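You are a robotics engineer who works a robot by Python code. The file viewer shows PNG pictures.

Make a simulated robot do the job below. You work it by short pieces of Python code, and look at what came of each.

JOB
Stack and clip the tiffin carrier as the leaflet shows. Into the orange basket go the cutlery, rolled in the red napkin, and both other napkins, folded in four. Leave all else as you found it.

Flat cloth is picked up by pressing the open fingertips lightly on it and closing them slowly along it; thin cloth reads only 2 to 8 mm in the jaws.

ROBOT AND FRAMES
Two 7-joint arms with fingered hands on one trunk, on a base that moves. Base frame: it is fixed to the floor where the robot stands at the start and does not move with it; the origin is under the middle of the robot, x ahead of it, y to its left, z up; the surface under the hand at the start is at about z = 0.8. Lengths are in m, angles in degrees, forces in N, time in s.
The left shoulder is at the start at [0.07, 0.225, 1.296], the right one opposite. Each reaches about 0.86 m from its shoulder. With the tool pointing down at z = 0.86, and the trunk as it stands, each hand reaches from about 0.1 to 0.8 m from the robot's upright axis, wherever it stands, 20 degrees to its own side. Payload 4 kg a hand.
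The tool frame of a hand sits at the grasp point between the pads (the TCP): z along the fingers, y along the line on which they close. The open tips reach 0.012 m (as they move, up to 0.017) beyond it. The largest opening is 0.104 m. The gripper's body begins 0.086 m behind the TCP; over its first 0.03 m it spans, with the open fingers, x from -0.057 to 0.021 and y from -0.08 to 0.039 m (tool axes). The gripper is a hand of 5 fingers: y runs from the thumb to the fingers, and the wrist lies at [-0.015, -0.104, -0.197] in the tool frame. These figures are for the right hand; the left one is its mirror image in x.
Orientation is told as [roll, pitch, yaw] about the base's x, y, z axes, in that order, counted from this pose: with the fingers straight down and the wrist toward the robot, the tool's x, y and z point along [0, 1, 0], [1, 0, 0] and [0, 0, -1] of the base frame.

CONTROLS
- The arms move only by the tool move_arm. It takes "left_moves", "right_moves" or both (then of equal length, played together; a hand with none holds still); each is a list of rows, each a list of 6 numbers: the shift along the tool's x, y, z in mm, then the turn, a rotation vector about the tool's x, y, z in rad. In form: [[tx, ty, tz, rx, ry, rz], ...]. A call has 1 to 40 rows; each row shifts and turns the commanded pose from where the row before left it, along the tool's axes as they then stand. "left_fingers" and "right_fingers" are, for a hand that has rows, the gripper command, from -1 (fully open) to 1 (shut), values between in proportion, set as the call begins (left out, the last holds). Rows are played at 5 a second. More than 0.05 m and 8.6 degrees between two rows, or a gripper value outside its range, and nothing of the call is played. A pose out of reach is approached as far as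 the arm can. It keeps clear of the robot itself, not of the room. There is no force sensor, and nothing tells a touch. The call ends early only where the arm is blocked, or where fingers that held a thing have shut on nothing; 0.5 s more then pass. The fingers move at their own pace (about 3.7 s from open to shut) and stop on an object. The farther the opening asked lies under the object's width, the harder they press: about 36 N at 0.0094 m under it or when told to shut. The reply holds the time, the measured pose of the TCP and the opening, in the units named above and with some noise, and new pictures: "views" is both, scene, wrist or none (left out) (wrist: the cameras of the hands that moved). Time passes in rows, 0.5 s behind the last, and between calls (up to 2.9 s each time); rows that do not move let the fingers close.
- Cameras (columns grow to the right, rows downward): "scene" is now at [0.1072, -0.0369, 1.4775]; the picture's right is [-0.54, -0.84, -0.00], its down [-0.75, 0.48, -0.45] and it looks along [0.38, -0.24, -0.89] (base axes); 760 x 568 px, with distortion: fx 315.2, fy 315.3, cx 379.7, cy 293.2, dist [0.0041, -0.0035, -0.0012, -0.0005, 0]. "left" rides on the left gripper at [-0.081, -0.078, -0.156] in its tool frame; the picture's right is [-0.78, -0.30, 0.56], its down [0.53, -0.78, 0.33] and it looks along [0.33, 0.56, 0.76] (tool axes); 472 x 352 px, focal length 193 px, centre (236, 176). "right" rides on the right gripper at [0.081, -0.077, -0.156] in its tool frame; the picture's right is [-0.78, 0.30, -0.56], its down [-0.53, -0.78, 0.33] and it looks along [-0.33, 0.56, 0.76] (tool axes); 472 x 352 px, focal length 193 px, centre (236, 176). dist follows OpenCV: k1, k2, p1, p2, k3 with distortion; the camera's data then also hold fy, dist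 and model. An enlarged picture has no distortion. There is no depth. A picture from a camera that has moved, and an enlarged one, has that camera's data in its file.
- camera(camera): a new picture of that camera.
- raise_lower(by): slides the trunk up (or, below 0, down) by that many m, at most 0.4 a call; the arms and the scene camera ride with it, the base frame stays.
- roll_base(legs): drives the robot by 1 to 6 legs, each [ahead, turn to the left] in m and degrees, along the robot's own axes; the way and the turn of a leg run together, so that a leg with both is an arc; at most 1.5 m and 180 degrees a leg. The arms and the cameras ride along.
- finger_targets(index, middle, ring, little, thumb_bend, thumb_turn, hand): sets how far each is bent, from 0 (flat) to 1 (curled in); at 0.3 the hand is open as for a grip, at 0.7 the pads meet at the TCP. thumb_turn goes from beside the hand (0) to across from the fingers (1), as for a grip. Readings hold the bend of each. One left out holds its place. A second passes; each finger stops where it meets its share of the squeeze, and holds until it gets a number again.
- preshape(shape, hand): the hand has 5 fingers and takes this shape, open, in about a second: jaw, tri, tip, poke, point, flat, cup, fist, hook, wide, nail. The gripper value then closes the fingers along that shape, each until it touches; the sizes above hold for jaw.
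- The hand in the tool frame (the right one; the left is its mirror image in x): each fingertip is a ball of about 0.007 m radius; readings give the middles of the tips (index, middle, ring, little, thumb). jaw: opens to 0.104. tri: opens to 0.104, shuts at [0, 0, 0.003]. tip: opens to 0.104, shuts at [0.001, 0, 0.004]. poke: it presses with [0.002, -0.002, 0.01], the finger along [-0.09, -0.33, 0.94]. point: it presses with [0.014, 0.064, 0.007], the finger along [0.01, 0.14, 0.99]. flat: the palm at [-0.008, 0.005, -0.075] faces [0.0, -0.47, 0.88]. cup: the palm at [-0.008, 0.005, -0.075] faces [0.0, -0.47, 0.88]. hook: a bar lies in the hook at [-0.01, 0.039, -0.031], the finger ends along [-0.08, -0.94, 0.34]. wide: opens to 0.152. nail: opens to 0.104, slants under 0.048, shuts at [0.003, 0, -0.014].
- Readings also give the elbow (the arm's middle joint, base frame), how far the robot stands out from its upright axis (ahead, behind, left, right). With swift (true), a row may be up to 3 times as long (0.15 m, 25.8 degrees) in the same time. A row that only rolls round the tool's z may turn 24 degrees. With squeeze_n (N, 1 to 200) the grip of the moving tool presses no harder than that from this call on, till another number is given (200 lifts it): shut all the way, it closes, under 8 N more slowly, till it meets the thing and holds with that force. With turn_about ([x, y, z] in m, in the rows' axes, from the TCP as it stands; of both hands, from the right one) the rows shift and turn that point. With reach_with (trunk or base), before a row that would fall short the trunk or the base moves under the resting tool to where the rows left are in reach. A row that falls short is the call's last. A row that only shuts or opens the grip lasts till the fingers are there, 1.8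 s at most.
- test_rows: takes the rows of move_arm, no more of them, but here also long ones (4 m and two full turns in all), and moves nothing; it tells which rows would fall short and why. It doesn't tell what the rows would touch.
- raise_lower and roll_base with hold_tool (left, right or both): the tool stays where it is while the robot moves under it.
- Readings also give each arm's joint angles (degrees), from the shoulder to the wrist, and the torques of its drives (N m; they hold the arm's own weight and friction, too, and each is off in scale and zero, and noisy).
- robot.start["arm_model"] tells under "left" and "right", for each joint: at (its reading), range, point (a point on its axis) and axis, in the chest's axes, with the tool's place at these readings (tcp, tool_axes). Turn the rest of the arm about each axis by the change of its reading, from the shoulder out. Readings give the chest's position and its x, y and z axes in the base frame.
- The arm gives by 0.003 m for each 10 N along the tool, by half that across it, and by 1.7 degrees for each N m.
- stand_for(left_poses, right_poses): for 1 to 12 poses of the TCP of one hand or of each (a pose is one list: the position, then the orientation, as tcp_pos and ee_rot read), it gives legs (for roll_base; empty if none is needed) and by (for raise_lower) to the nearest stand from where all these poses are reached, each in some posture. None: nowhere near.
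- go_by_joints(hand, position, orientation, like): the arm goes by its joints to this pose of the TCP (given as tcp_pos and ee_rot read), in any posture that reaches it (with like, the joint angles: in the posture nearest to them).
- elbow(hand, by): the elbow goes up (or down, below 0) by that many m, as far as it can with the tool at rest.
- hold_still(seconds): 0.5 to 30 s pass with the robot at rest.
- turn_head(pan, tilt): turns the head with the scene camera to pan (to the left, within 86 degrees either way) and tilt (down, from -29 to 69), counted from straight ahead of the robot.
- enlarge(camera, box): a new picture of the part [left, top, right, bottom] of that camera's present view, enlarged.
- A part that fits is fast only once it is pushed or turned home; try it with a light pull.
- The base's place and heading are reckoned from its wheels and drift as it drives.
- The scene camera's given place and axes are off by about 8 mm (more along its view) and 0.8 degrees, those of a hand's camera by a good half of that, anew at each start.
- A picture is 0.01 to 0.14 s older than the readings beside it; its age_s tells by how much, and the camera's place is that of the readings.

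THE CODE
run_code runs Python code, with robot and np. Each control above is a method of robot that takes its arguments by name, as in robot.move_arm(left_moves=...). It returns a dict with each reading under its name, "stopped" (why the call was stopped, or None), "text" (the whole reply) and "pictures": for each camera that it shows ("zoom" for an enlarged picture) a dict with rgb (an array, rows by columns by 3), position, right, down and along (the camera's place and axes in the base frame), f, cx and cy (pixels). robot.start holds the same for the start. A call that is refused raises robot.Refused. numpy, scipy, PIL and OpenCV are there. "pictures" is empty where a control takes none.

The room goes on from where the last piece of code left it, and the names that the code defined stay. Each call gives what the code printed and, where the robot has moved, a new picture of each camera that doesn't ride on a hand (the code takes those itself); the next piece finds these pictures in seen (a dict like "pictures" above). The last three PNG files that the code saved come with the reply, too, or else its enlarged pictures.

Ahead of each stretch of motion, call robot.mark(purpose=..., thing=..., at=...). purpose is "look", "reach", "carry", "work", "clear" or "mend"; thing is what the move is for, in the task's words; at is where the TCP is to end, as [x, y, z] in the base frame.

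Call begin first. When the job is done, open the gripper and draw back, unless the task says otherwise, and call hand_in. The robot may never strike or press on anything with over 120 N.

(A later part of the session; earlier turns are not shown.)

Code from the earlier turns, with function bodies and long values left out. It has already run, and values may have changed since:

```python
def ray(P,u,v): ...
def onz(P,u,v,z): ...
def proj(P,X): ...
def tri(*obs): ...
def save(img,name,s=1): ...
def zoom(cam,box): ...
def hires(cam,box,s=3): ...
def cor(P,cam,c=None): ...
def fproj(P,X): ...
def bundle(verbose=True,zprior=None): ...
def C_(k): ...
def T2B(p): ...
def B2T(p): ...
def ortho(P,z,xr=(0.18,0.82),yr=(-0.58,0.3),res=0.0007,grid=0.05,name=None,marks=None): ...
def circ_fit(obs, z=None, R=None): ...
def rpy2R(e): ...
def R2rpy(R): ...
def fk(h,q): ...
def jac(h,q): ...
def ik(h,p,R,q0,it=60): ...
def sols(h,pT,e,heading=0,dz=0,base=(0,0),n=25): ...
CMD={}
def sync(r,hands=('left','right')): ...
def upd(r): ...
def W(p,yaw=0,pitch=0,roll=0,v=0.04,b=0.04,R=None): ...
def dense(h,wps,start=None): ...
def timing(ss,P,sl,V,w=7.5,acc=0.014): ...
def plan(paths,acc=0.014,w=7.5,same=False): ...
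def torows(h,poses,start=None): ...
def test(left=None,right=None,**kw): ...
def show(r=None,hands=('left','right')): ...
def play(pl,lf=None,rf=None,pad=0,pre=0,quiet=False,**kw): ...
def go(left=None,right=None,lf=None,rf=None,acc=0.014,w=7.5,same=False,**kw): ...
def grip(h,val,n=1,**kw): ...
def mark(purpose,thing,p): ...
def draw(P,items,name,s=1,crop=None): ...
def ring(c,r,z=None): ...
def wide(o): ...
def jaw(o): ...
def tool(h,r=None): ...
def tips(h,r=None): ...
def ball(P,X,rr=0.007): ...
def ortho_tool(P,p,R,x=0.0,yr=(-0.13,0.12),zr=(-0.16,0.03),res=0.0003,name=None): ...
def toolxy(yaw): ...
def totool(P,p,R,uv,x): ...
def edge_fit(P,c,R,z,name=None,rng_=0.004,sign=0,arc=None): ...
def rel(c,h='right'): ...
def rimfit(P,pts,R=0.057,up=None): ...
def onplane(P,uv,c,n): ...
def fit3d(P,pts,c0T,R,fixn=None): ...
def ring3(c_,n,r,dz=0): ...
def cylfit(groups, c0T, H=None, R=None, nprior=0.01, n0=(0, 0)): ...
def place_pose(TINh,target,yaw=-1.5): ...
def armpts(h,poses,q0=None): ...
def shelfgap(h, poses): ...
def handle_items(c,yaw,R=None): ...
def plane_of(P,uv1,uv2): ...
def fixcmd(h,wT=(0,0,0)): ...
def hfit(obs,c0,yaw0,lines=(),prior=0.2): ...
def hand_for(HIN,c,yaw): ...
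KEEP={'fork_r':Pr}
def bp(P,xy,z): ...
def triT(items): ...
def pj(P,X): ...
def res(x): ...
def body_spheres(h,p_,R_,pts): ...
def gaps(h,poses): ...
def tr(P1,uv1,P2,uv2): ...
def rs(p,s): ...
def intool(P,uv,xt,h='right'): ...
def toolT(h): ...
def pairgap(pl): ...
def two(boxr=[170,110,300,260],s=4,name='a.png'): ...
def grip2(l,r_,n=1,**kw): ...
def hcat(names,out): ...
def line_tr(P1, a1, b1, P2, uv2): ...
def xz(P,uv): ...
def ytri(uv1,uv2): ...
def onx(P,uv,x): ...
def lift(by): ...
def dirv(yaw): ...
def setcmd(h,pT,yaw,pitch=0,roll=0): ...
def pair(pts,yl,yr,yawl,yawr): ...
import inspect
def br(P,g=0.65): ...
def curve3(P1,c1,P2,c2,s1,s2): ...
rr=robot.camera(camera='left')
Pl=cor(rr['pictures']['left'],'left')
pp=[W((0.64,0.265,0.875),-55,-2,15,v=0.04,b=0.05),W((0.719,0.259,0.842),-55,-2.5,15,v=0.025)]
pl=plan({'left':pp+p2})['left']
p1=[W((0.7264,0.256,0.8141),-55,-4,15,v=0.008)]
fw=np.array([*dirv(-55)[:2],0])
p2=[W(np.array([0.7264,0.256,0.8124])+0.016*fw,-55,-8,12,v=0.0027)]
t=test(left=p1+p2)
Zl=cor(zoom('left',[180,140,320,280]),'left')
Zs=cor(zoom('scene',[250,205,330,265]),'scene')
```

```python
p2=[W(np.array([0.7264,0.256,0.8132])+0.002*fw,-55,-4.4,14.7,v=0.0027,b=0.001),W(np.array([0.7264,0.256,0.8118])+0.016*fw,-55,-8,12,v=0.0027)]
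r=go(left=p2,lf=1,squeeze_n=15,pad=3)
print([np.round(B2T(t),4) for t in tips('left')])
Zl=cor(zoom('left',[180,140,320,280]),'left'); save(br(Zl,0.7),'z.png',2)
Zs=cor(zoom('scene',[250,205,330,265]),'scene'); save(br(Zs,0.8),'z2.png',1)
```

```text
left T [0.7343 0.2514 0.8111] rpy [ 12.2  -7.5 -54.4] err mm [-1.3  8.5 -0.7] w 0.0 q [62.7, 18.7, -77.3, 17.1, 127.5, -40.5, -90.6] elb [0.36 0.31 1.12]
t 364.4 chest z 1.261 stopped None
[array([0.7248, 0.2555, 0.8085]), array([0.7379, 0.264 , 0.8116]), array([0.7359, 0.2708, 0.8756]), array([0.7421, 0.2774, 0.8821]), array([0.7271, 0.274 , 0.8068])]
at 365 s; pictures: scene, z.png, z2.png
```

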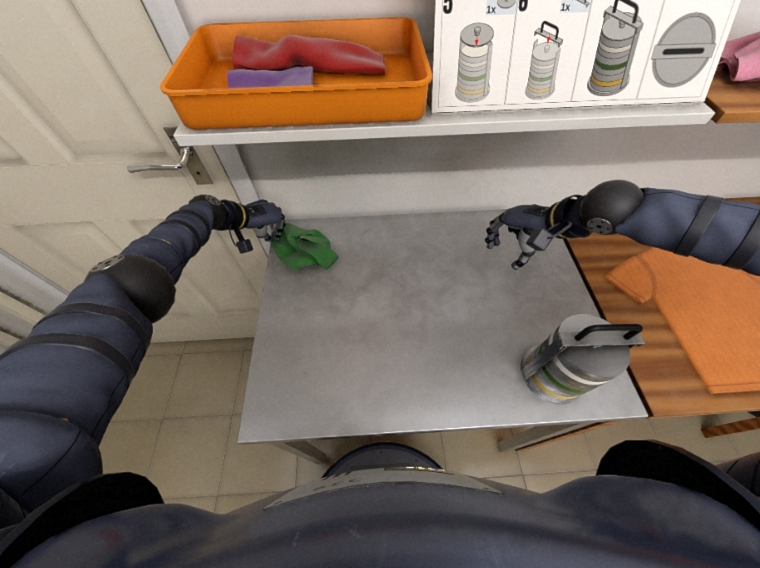

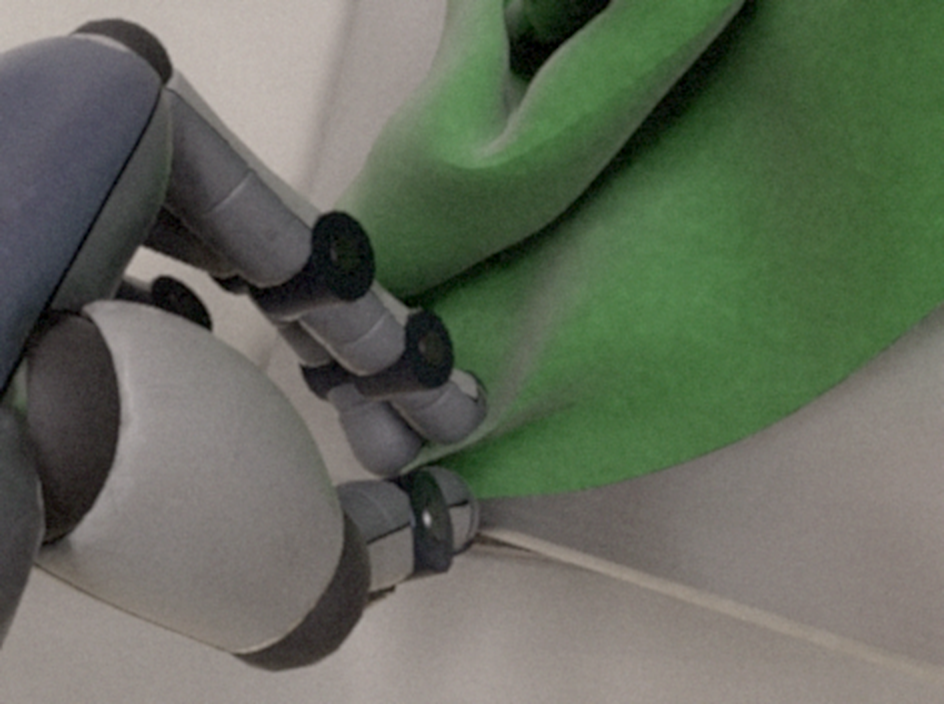

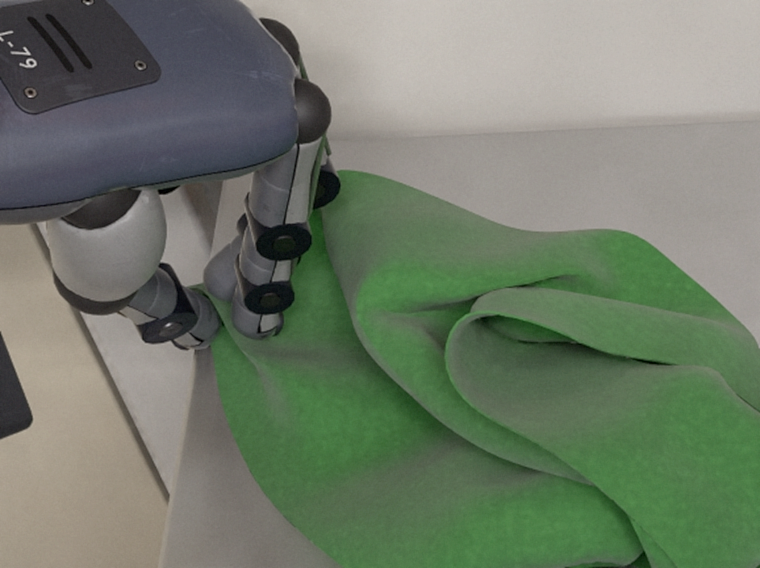

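```python
mark('mend','green napkin',(0.734,0.253,0.816))
r=go(left=[W((0.7335,0.2545,0.8125),-55,-8,12,v=0.006,b=0.002),W((0.7335,0.2545,0.817),-55,-8,12,v=0.003)],pad=1)
print([np.round(B2T(t),4) for t in tips('left')], r['robot x, y, heading'])
Zl=cor(zoom('left',[190,170,290,270]),'left'); save(br(Zl,0.7),'z.png',2)
Zs=cor(zoom('scene',[250,205,330,265]),'scene'); save(br(Zs,0.8),'z2.png',1)
```

```text
left T [0.7333 0.2526 0.8156] rpy [ 11.7  -8.2 -54.9] err mm [-0.2 -1.9 -1.4] w 0.0 q [62.4, 21.1, -76.8, 20.7, 127.2, -40.5, -89.7] elb [0.35 0.32 1.12]
t 366.0 chest z 1.261 stopped None
[array([0.7242, 0.2534, 0.8119]), array([0.7371, 0.2606, 0.8147]), array([0.7338, 0.27  , 0.8829]), array([0.7418, 0.2784, 0.8902]), array([0.7258, 0.269 , 0.8108])] [-0.0021, -0.0016, -15.6]
at 366 s; pictures: scene, z.png, z2.png
```

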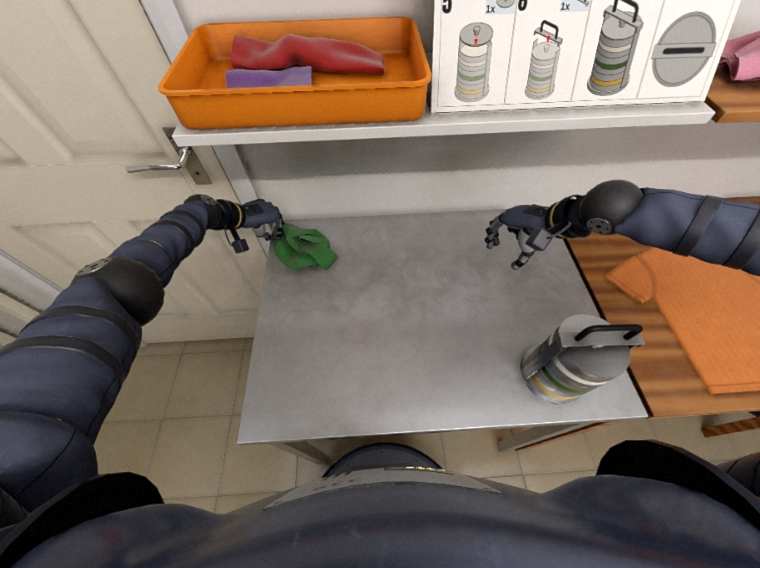

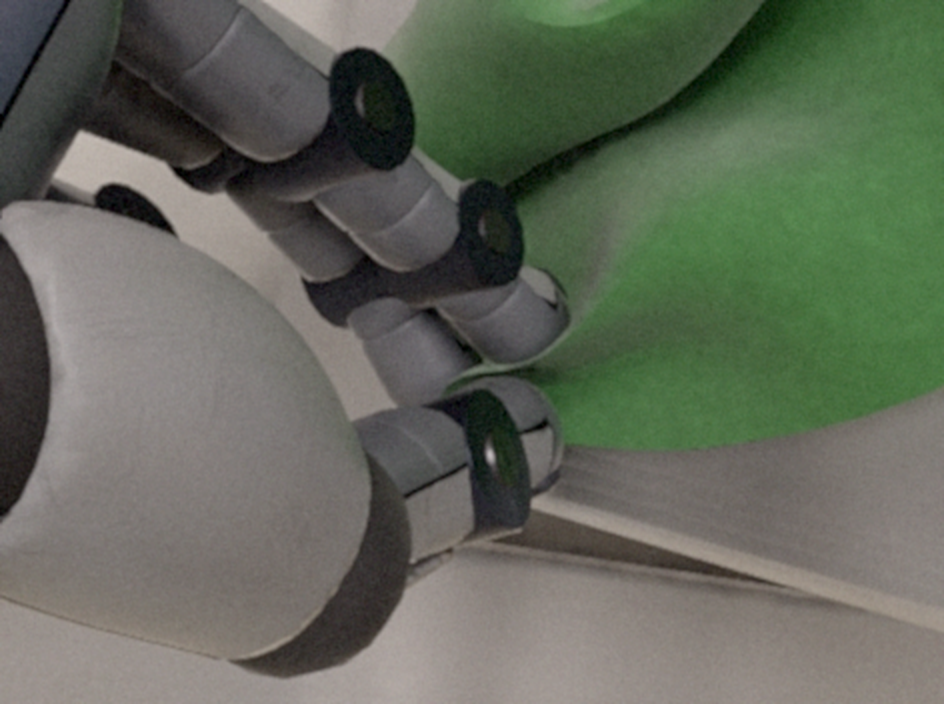

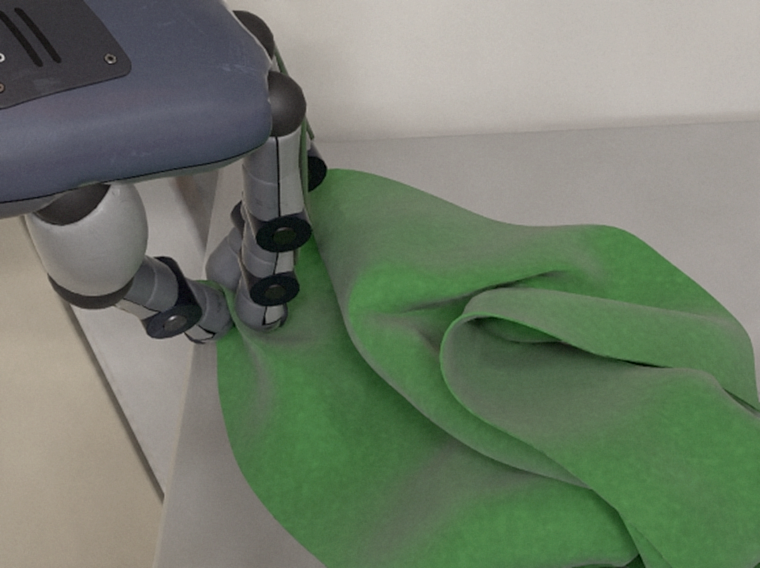

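```python
mark('work','green napkin',(0.44,0.08,1.2))
pp=[W((0.725,0.246,0.84),-53,-7,13,v=0.012,b=0.015),W((0.66,0.21,0.885),-42,-4,10,v=0.022)]
t=test(left=pp); print(t['text'][:40])
r=go(left=pp)
print([np.round(B2T(t),4) for t in tips('left')])
Zl=cor(zoom('left',[170,150,320,300]),'left'); save(br(Zl,0.7),'z.png',2)
Zs=cor(zoom('scene',[255,200,355,275]),'scene'); save(br(Zs,0.8),'z2.png',1)
```

```text
8 rows: every row is in reach
left fingertips at the last pose, as now bent (base frame): [[0.684, 0.026, 0.88], [0.698, 0.036, 0.882], [0.699, 0.043, 0.952], [0.707, 0.05, 0.958], [0.685, 0.042, 0.88]]
every row is in reach
left fingertips at
left T [0.6598 0.2104 0.8836] rpy [ 10.1  -4.1 -42.2] err mm [-0.2  0.4 -1.4] w 0.0 q [92.9, 36.1, -131.5, 77.4, 81.0, -10.8, 11.1] elb [0.35 0.41 1.26]
t 368.4 chest z 1.2593 stopped None
[array([0.653 , 0.2069, 0.8799]), array([0.6638, 0.2189, 0.8822]), array([0.6613, 0.2256, 0.9514]), array([0.6678, 0.2354, 0.9586]), array([0.6493, 0.2208, 0.8788])]
at 369 s; pictures: scene, z.png, z2.png
```

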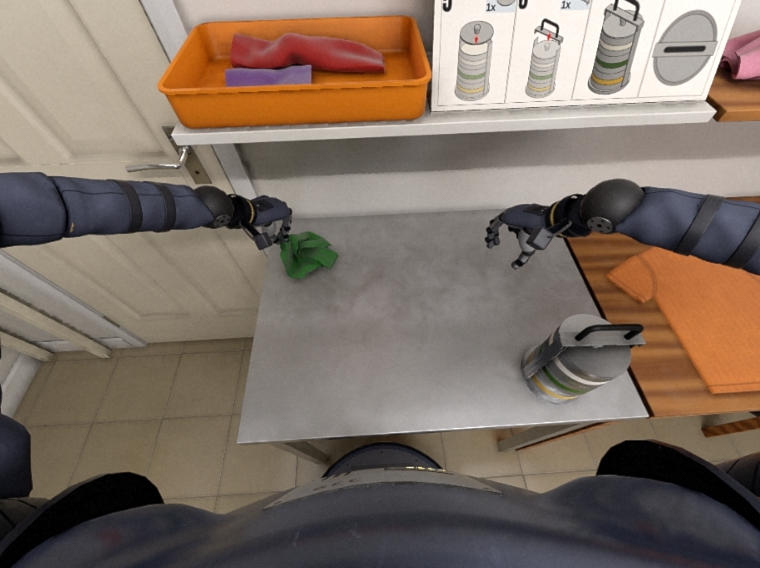

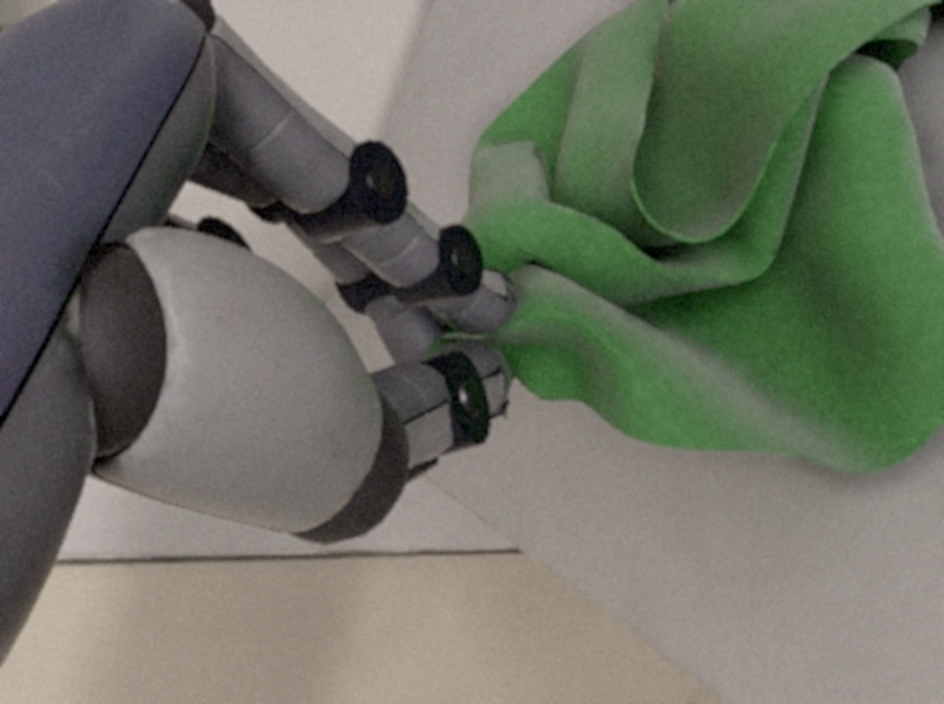

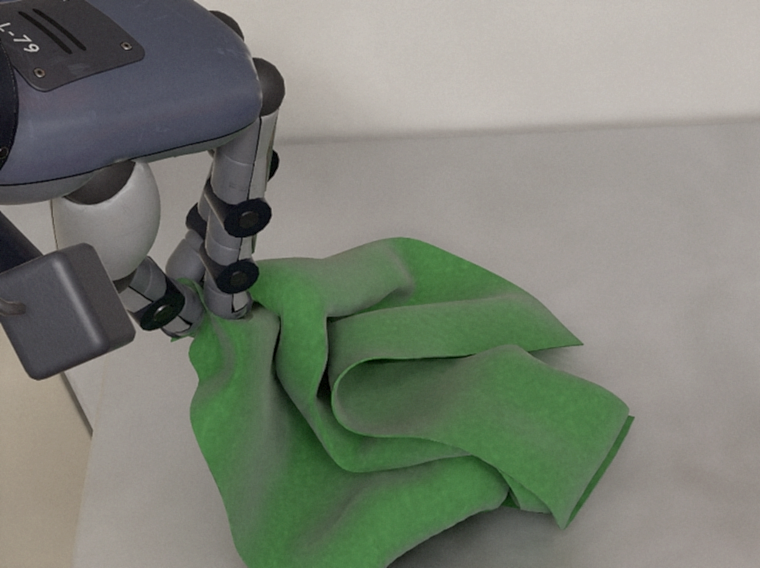

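```python
pp=[W((0.47,0.14,0.915),-25,0,4,v=0.035,b=0.06),W((0.44,0.11,1.10),-15,0,0,v=0.035)]
t=test(left=pp); print(t['text'][:40])
print(gaps('left',plan({'left':pp})['left']))
r=go(left=pp)
z0=r['chest position'][2]
r=robot.raise_lower(by=0.15,hold_tool='right'); upd(r)
CMD['left']=(CMD['left'][0]+np.array([0,0,0.15]),CMD['left'][1]); show(r)
rr=robot.camera(camera='left'); Pl=cor(rr['pictures']['left'],'left'); save(Pl['rgb'],'l.png',2)
rr=robot.camera(camera='right'); Pr=cor(rr['pictures']['right'],'right'); save(Pr['rgb'],'r.png',2)
```

```text
14 rows: every row is in reach
left fingertips at the last pose, as now bent (base frame): [[0.447, -0.016, 1.097], [0.456, -0.001, 1.096], [0.463, 0.014, 1.164], [0.468, 0.025, 1.169], [0.441, -0.003, 1.096]]
every row is in reach
left fingertips at
{'carrier': (0.374, 'cam'), 'shelf': (0.046, 'forearm'), 'wall': (0.097, 'knuckle'), 'table': (0.12, 'knuckle')}
left T [0.4402 0.1093 1.0995] rpy [ -0.2  -0.2 -15. ] err mm [ 0.2 -0.7 -0.5] w 0.0 q [101.8, 49.0, -93.9, 134.8, 63.2, -76.9, 75.7] elb [0.3  0.46 1.3 ]
t 371.7 chest z 1.2573 stopped None
left T [0.44   0.1094 1.2483] rpy [ -0.1  -0.2 -15. ] err mm [ 0.  -0.6 -1.7] w 0.0 q [102.1, 48.9, -94.6, 134.8, 62.9, -76.4, 75.9] elb [0.3  0.46 1.46]
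right T [ 0.5152 -0.2746  0.954 ] rpy [ 0.2  0.1 26.5] err mm [ 0.2  0.4 -1. ] w 0.0498 q [63.3, 59.7, -101.7, 96.7, 44.3, -24.4, 37.9] elb [ 0.23 -0.5   1.32]
t 374.7 chest z 1.4079 stopped None
at 376 s; pictures: scene, l.png, r.png
```

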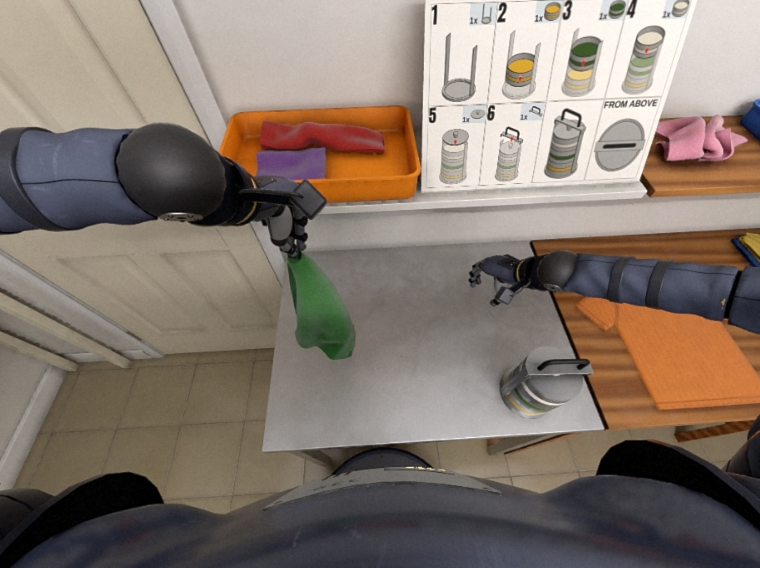

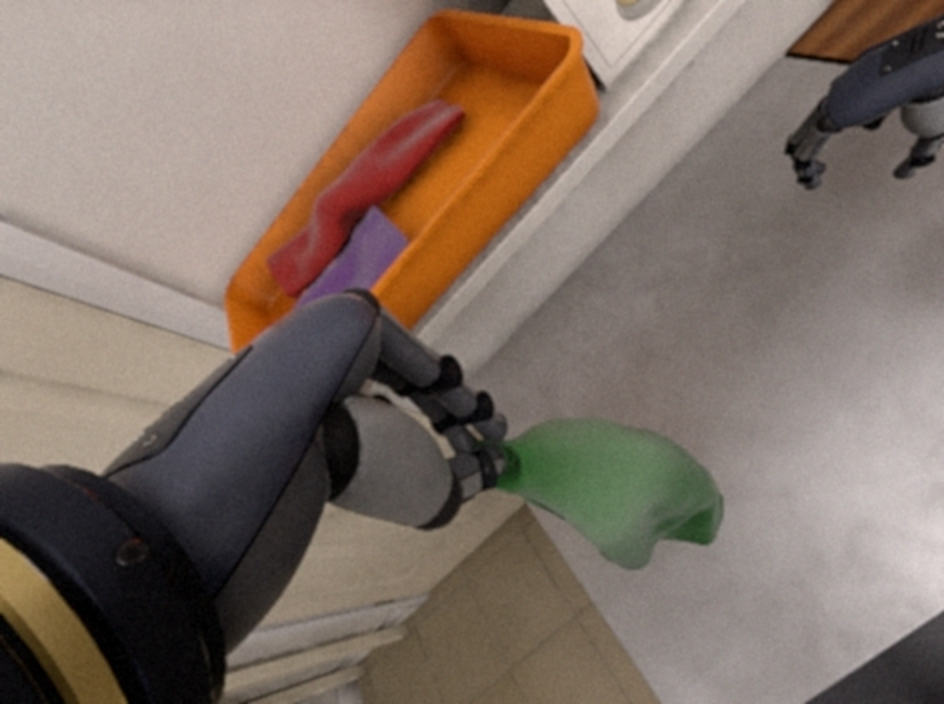

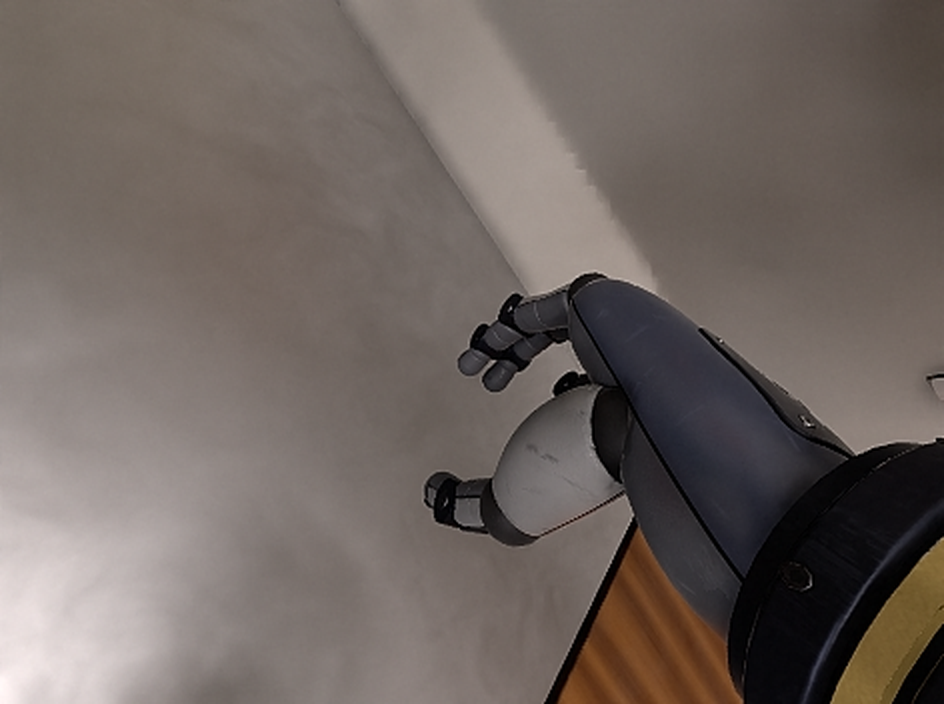

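```python
Zs=cor(zoom('scene',[250,245,410,365]),'scene'); save(br(Zs,0.6),'z2.png',1.5)
Zl=cor(zoom('left',[240,190,380,295]),'left'); save(br(Zl,0.8),'z.png',2)
```

```text
at 377 s; pictures: z2.png, z.png
```

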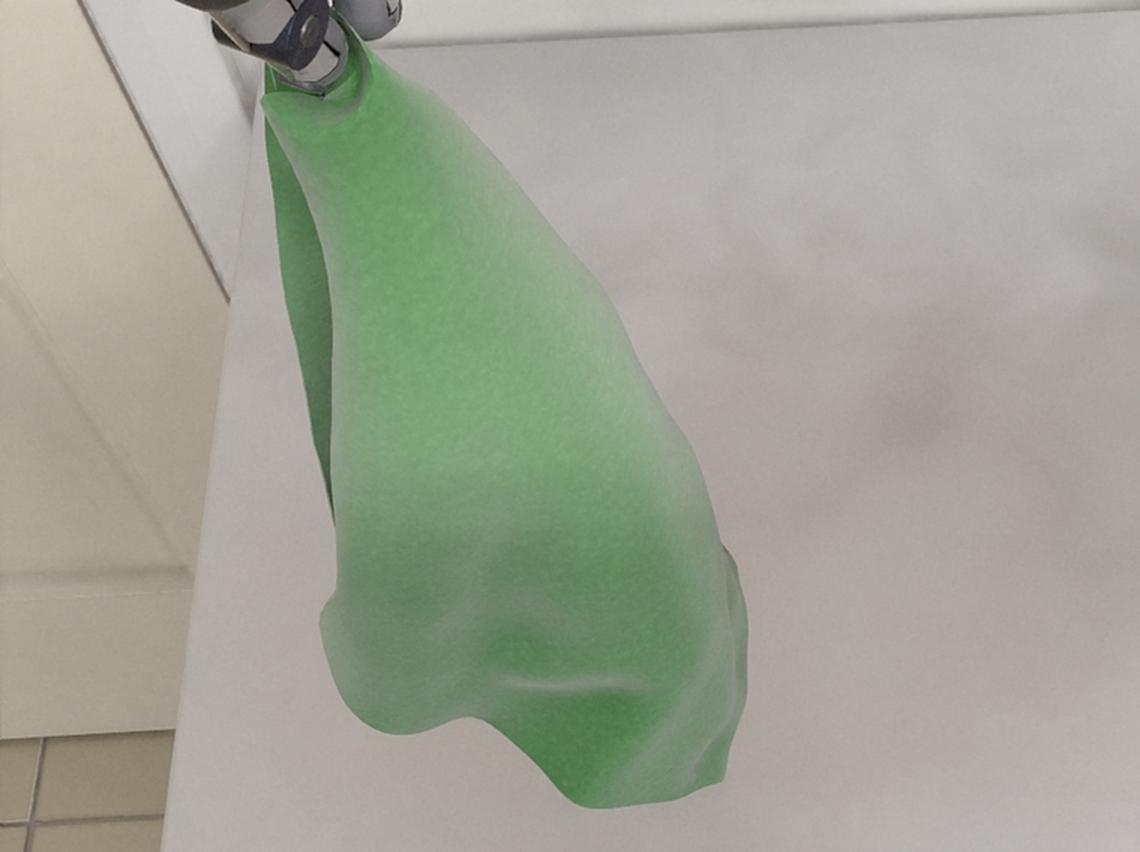

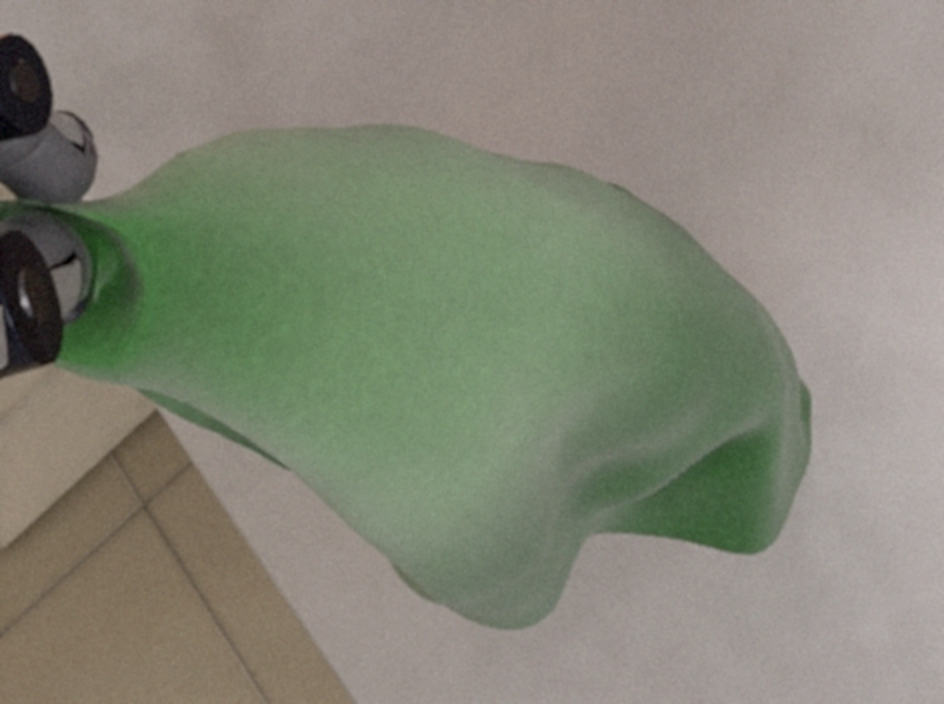

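```python
print(r["left joints allow a turn about the tool's z of"])
print('bottom',tr(Zs,(590/1.5,806/1.5),Zl,(760/2,550/2)), tr(Zs,(400/1.5,733/1.5),Zl,(520/2,628/2)), tr(Zs,(724/1.5,780/1.5),Zl,(810/2,400/2)))
for p,yaw,pit,roll in [((0.45,0.05,1.25),55,0,0),((0.45,0.05,1.25),70,0,0),((0.46,0.08,1.25),70,0,0),((0.45,0.03,1.25),70,15,0),((0.45,0.03,1.25),70,20,-15),((0.45,0.03,1.25),70,20,15)]:
    t=test(left=[W(p,yaw,pit,roll,v=0.03)]); print(p,yaw,pit,roll,t['text'].split('\n')[0][:200])
```

```text
Traceback (most recent call last):
  File "code221", line 1, in <module>
    print(r["left joints allow a turn about the tool's z of"])
          ~^^^^^^^^^^^^^^^^^^^^^^^^^^^^^^^^^^^^^^^^^^^^^^^^^^
KeyError: "left joints allow a turn about the tool's z of"
at 377 s; pictures: none, as the robot has not moved
```

```python
print('bottom',tr(Zs,(590/1.5,806/1.5),Zl,(760/2,550/2)), tr(Zs,(400/1.5,733/1.5),Zl,(520/2,628/2)), tr(Zs,(724/1.5,780/1.5),Zl,(810/2,400/2)))
for p,yaw,pit,roll in [((0.45,0.05,1.25),55,0,0),((0.45,0.05,1.25),70,0,0),((0.46,0.12,1.25),70,0,0),((0.45,0.03,1.25),70,20,0),((0.45,0.03,1.25),70,20,-15),((0.45,0.03,1.25),70,20,15)]:
    t=test(left=[W(p,yaw,pit,roll,v=0.03)]); print(p,yaw,pit,roll,t['text'].split('\n')[0][:300])
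am=robot.start['arm_model']['left']
print([ (j['range']) for j in am['joints']] if 'joints' in am else am.keys())
```

```text
bottom (array([0.3581, 0.0924, 0.9777]), np.float64(3.5)) (array([0.3759, 0.1477, 1.0003]), np.float64(9.4)) (array([0.379 , 0.0561, 0.938 ]), np.float64(3.4))
12 rows: every row is in reach
left fingertips at the last pose, as now bent (base frame): [[0.451, -0.078, 1.246], [0.439, -0.065, 1.246], [0.428, -0.054, 1.315], [0.42, -0.045, 1.319], [0.437, -0.079, 1.247]]
(0.45, 0.05, 1.25) 55 0 0 every row is in reach
14 rows: every row is in reach
left fingertips at the last pose, as now bent (base frame): [[0.453, -0.077, 1.246], [0.438, -0.068, 1.246], [0.425, -0.059, 1.315], [0.414, -0.053, 1.319], [0.439, -0.082, 1.247]]
(0.45, 0.05, 1.25) 70 0 0 every row is in reach
14 rows: every row is in reach
left fingertips at the last pose, as now bent (base frame): [[0.481, -0.012, 1.246], [0.466, -0.003, 1.246], [0.453, 0.006, 1.315], [0.442, 0.012, 1.319], [0.467, -0.017, 1.247]]
(0.46, 0.12, 1.25) 70 0 0 every row is in reach
14 rows: every row is in reach
left fingertips at the last pose, as now bent (base frame): [[0.447, -0.097, 1.247], [0.433, -0.088, 1.247], [0.433, -0.06, 1.312], [0.423, -0.053, 1.317], [0.434, -0.101, 1.252]]
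(0.45, 0.03, 1.25) 70 20 0 every row is in reach
14 rows: every row is in reach
left fingertips at the last pose, as now bent (base frame): [[0.448, -0.097, 1.249], [0.433, -0.089, 1.245], [0.418, -0.053, 1.304], [0.407, -0.046, 1.305], [0.435, -0.102, 1.252]]
(0.45, 0.03, 1.25) 70 20 -15 every row is in reach
14 rows: every row is in reach
left fingertips at the last pose, as now bent (base frame): [[0.446, -0.097, 1.245], [0.433, -0.087, 1.25], [0.448, -0.069, 1.317], [0.44, -0.062, 1.323], [0.434, -0.101, 1.252]]
(0.45, 0.03, 1.25) 70 20 15 every row is in reach
dict_keys(['at', 'range', 'point', 'axis', 'slides', 'tcp', 'tool_axes'])
at 377 s; pictures: scene
```

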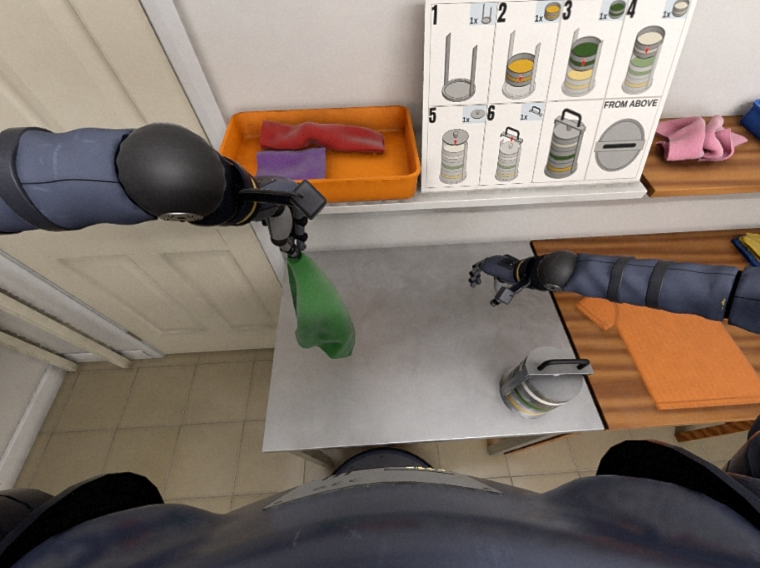

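```python
pp=[W((0.45,0.06,1.25),70,0,0,v=0.03)]
print(gaps('left',plan({'left':pp})['left']))
r=go(left=pp,pad=2)
Zs=cor(zoom('scene',[250,230,450,380]),'scene'); save(br(Zs,0.6),'z2.png',1.5)
rr=robot.camera(camera='left'); Pl=cor(rr['pictures']['left'],'left'); save(Pl['rgb'],'l.png',2)
```

```text
{'carrier': (0.427, 'thumb'), 'shelf': (0.075, 'knuckle'), 'wall': (0.286, 'cam'), 'table': (0.483, 'knuckle')}
left T [0.4501 0.0598 1.2494] rpy [-0.2  0.  70. ] err mm [ 0.1 -0.2 -0.6] w 0.0 q [117.2, 9.1, -111.3, 105.7, 99.2, -102.8, 158.4] elb [0.37 0.26 1.55]
t 380.2 chest z 1.4096 stopped None
at 382 s; pictures: scene, z2.png, l.png
```

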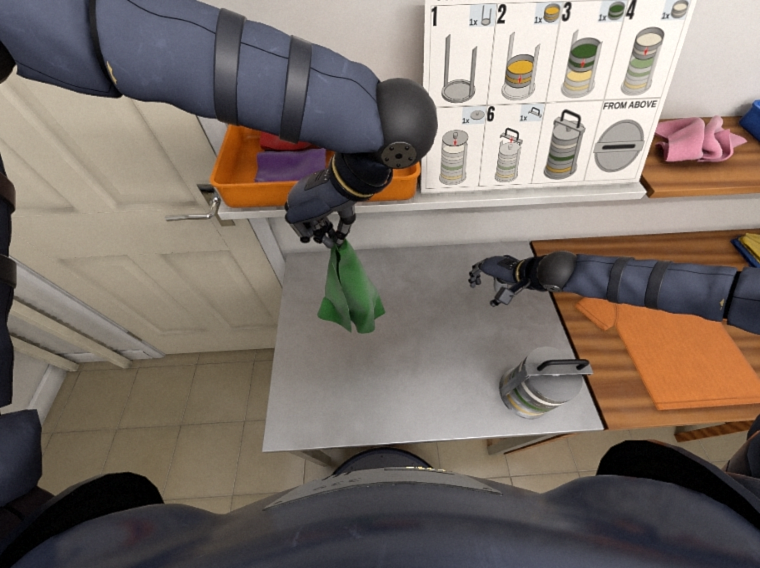

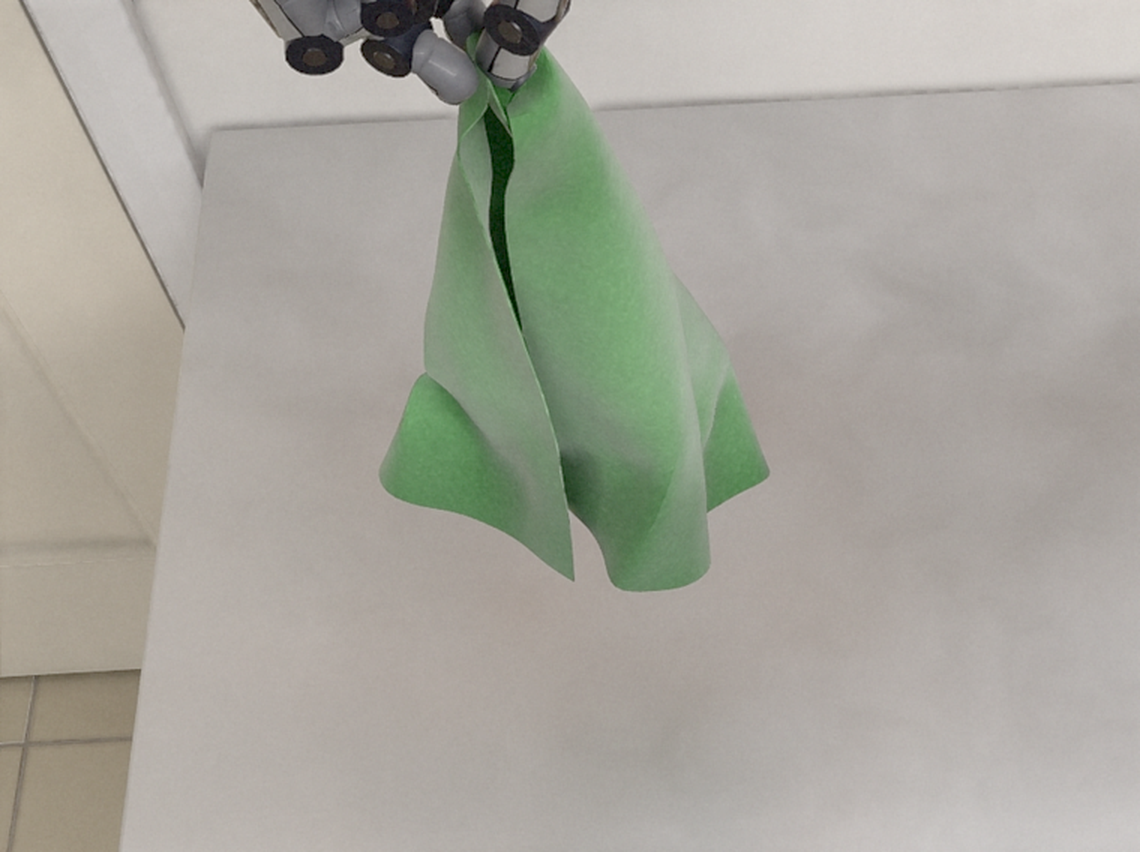

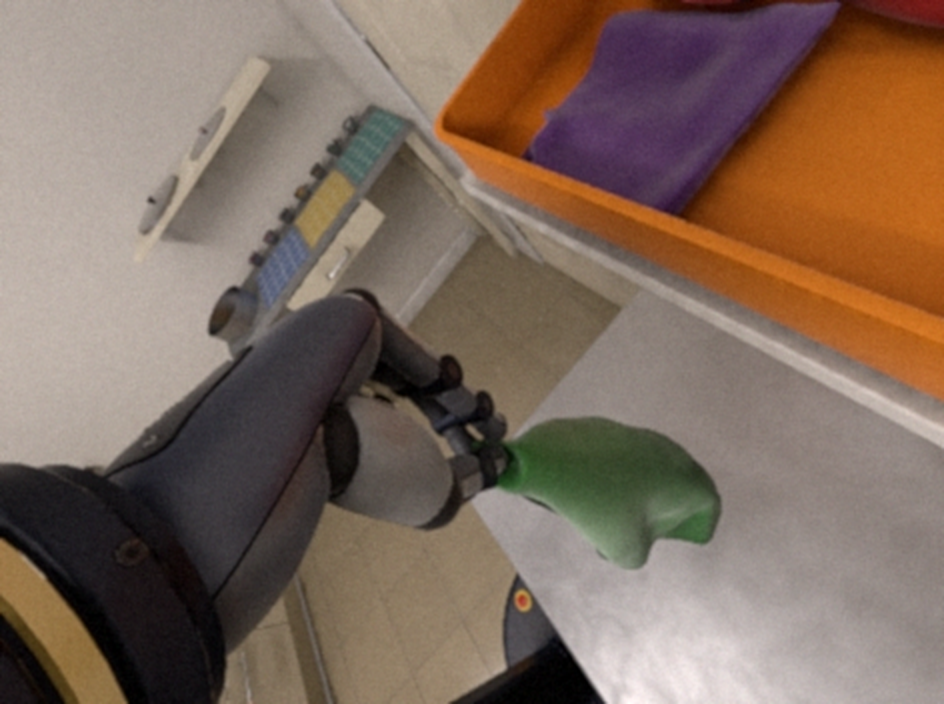

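```python
KEEP['Zh']=Zs
Zs2=cor(zoom('scene',[315,280,395,340]),'scene'); save(br(Zs2,0.6),'z2.png',1.5); KEEP['Zh2']=Zs2
ap=np.mean([B2T(t) for t in [tips('left')[i] for i in (0,1,4)]],axis=0); print('apex',ap)
for z in (0.96,0.98,1.0,1.02,1.04):
    p=B2T(onz(Zs,574/1.5,581/1.5,z)); print(z,np.round(p,4),round(np.linalg.norm(p-ap),3))
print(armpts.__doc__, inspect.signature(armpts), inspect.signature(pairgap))
```

```text
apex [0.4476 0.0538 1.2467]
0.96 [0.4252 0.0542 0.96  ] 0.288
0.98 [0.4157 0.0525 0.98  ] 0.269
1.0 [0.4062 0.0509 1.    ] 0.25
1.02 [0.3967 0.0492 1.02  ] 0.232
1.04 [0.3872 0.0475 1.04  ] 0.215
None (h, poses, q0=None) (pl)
at 383 s; pictures: z2.png
```

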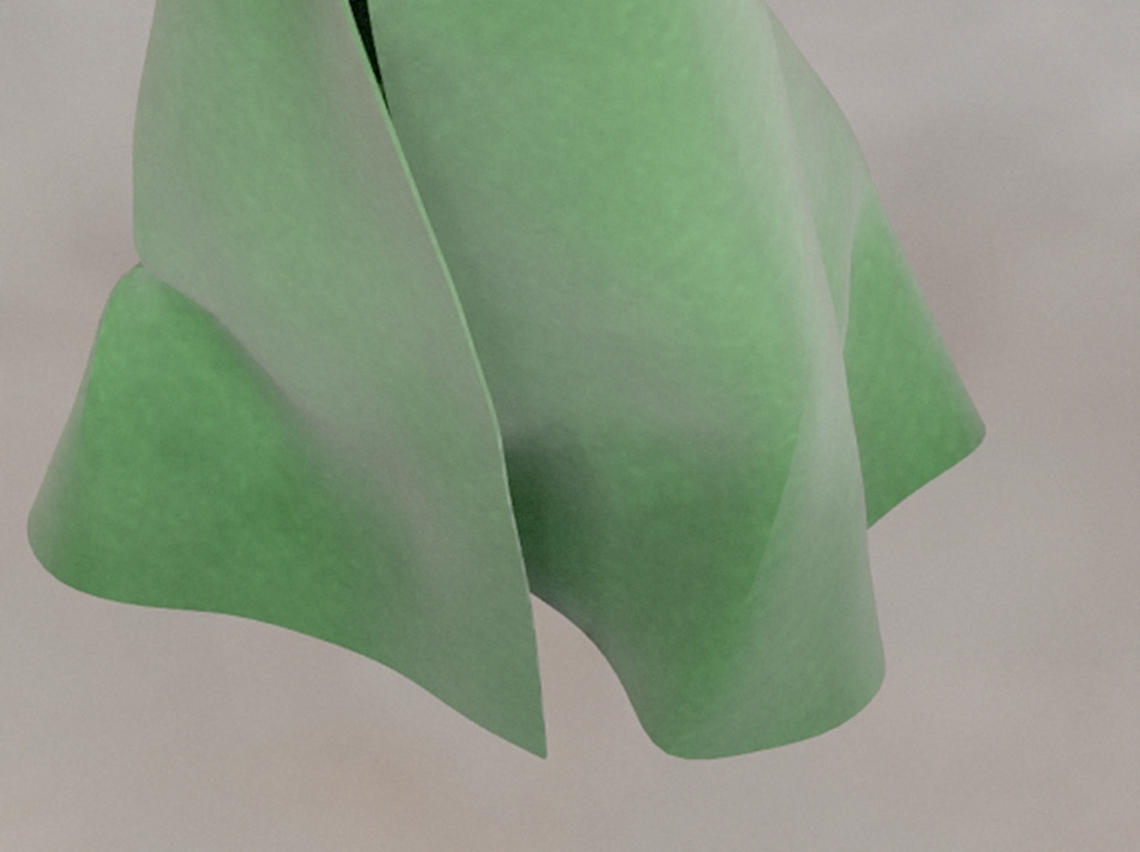

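```python
print(np.round(am['range'],0).tolist())
print(np.round(robot.start['arm_model']['right']['range'],0).tolist())
for p,yaw in [((0.50,0.0,1.25),70),((0.50,-0.04,1.25),70),((0.50,0.0,1.25),80),((0.50,0.03,1.25),85)]:
    t=test(left=[W(p,yaw,0,0,v=0.03)]); print('->',p,yaw,gaps('left',plan({'left':[W(p,yaw,0,0,v=0.03)]})['left']))
import io,contextlib
def tq(**k):
    with contextlib.redirect_stdout(io.StringIO()):
        t=test(**k)
    return t['text'].split('\n')[0][:260]
for tgt,yaw,roll in [((0.36,0.02,1.06),-63,50),((0.42,-0.04,1.06),-63,50),((0.42,-0.04,1.06),-45,50),((0.42,-0.04,1.06),-45,35)]:
    pp=[W((0.46,-0.2,1.04),10,0,10,v=0.04,b=0.05),W(tgt,yaw,0,roll,v=0.04)]
    print(tgt,yaw,roll,tq(right=pp),gaps('right',plan({'right':pp})['right']))
```

```text
[[-66.0, 170.0], [-23.0, 147.0], [-147.0, 147.0], [2.0, 144.0], [-164.0, 164.0], [-115.0, 115.0], [-172.0, 172.0]]
[[-66.0, 170.0], [-23.0, 147.0], [-147.0, 147.0], [2.0, 144.0], [-164.0, 164.0], [-115.0, 115.0], [-172.0, 172.0]]
5 rows: every row is in reach
left fingertips at the last pose, as now bent (base frame): [[0.488, -0.138, 1.246], [0.474, -0.129, 1.246], [0.46, -0.12, 1.315], [0.45, -0.114, 1.319], [0.475, -0.143, 1.247]]
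-> (0.5, 0.0, 1.25) 70 {'carrier': (0.403, 'thumb'), 'shelf': (0.045, 'knuckle'), 'wall': (0.236, 'cam'), 'table': (0.483, 'knuckle')}
6 rows: every row is in reach
left fingertips at the last pose, as now bent (base frame): [[0.478, -0.177, 1.246], [0.463, -0.168, 1.246], [0.45, -0.159, 1.315], [0.439, -0.153, 1.319], [0.464, -0.182, 1.247]]
-> (0.5, -0.04, 1.25) 70 {'carrier': (0.379, 'thumb'), 'shelf': (0.045, 'knuckle'), 'wall': (0.236, 'cam'), 'table': (0.483, 'knuckle')}
5 rows: every row is in reach
left fingertips at the last pose, as now bent (base frame): [[0.489, -0.137, 1.246], [0.473, -0.131, 1.246], [0.458, -0.125, 1.315], [0.447, -0.12, 1.319], [0.477, -0.144, 1.247]]
-> (0.5, 0.0, 1.25) 80 {'carrier': (0.406, 'thumb'), 'shelf': (0.05, 'knuckle'), 'wall': (0.22, 'cam'), 'table': (0.483, 'knuckle')}
4 rows: every row is in reach
left fingertips at the last pose, as now bent (base frame): [[0.497, -0.108, 1.246], [0.481, -0.103, 1.246], [0.466, -0.098, 1.315], [0.454, -0.095, 1.319], [0.486, -0.116, 1.247]]
-> (0.5, 0.03, 1.25) 85 {'carrier': (0.425, 'thumb'), 'shelf': (0.053, 'thumb'), 'wall': (0.212, 'cam'), 'table': (0.483, 'knuckle')}
(0.36, 0.02, 1.06) -63 50 every row is in reach {'carrier': (0.078, 'forearm'), 'shelf': (0.072, 'hand'), 'wall': (0.235, 'knuckle'), 'table': (0.192, 'knuckle')}
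(0.42, -0.04, 1.06) -63 50 every row is in reach {'carrier': (0.076, 'forearm'), 'shelf': (0.072, 'hand'), 'wall': (0.235, 'knuckle'), 'table': (0.192, 'knuckle')}
(0.42, -0.04, 1.06) -45 50 every row is in reach {'carrier': (0.1, 'forearm'), 'shelf': (0.072, 'hand'), 'wall': (0.235, 'knuckle'), 'table': (0.192, 'knuckle')}
(0.42, -0.04, 1.06) -45 35 every row is in reach {'carrier': (0.084, 'forearm'), 'shelf': (0.072, 'hand'), 'wall': (0.235, 'knuckle'), 'table': (0.192, 'knuckle')}
at 383 s; pictures: scene
```

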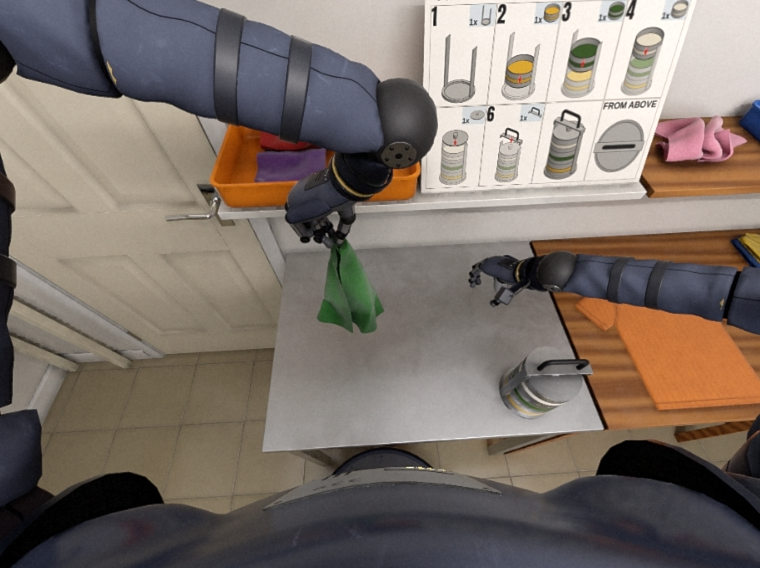

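```python
mark('reach','green napkin',(0.46,0.0,1.04))
pl_=[W((0.50,0.02,1.28),80,0,0,v=0.016)]
pr_=[W((0.47,-0.23,1.01),20,0,6,v=0.035,b=0.04),W((0.42,-0.15,1.07),0,0,22,v=0.035)]
print(tq(left=pl_,right=pr_)); pl=plan({'left':pl_,'right':pr_}); print(gaps('right',pl['right']),pairgap(pl))
KEEP['hand_h']=toolT('left')
r=go(left=pl_,right=pr_,pad=2)
Zs=cor(zoom('scene',[300,210,460,330]),'scene'); save(br(Zs,0.6),'z2.png',1.5)
rr=robot.camera(camera='right'); Pr=cor(rr['pictures']['right'],'right'); save(Pr['rgb'],'r.png',2)
```

```text
every row is in reach
{'carrier': (0.103, 'thumb'), 'shelf': (0.078, 'hand'), 'wall': (0.235, 'knuckle'), 'table': (0.192, 'knuckle')} (np.float64(0.173), 'thumb', 'cam', 8)
left T [0.5003 0.02   1.2792] rpy [-0.1  0.2 80.3] err mm [ 0.3  0.  -0.8] w 0.0 q [118.7, -0.6, -113.9, 83.6, 106.6, -105.4, 153.7] elb [0.36 0.2  1.56]
right T [ 0.4206 -0.1498  1.0705] rpy [21.8  0.   0.1] err mm [0.6 0.2 0.5] w 0.0498 q [51.1, 64.5, -83.6, 132.4, 22.9, -52.6, 91.7] elb [ 0.19 -0.52  1.31]
t 385.8 chest z 1.4097 stopped None
at 388 s; pictures: scene, z2.png, r.png
```

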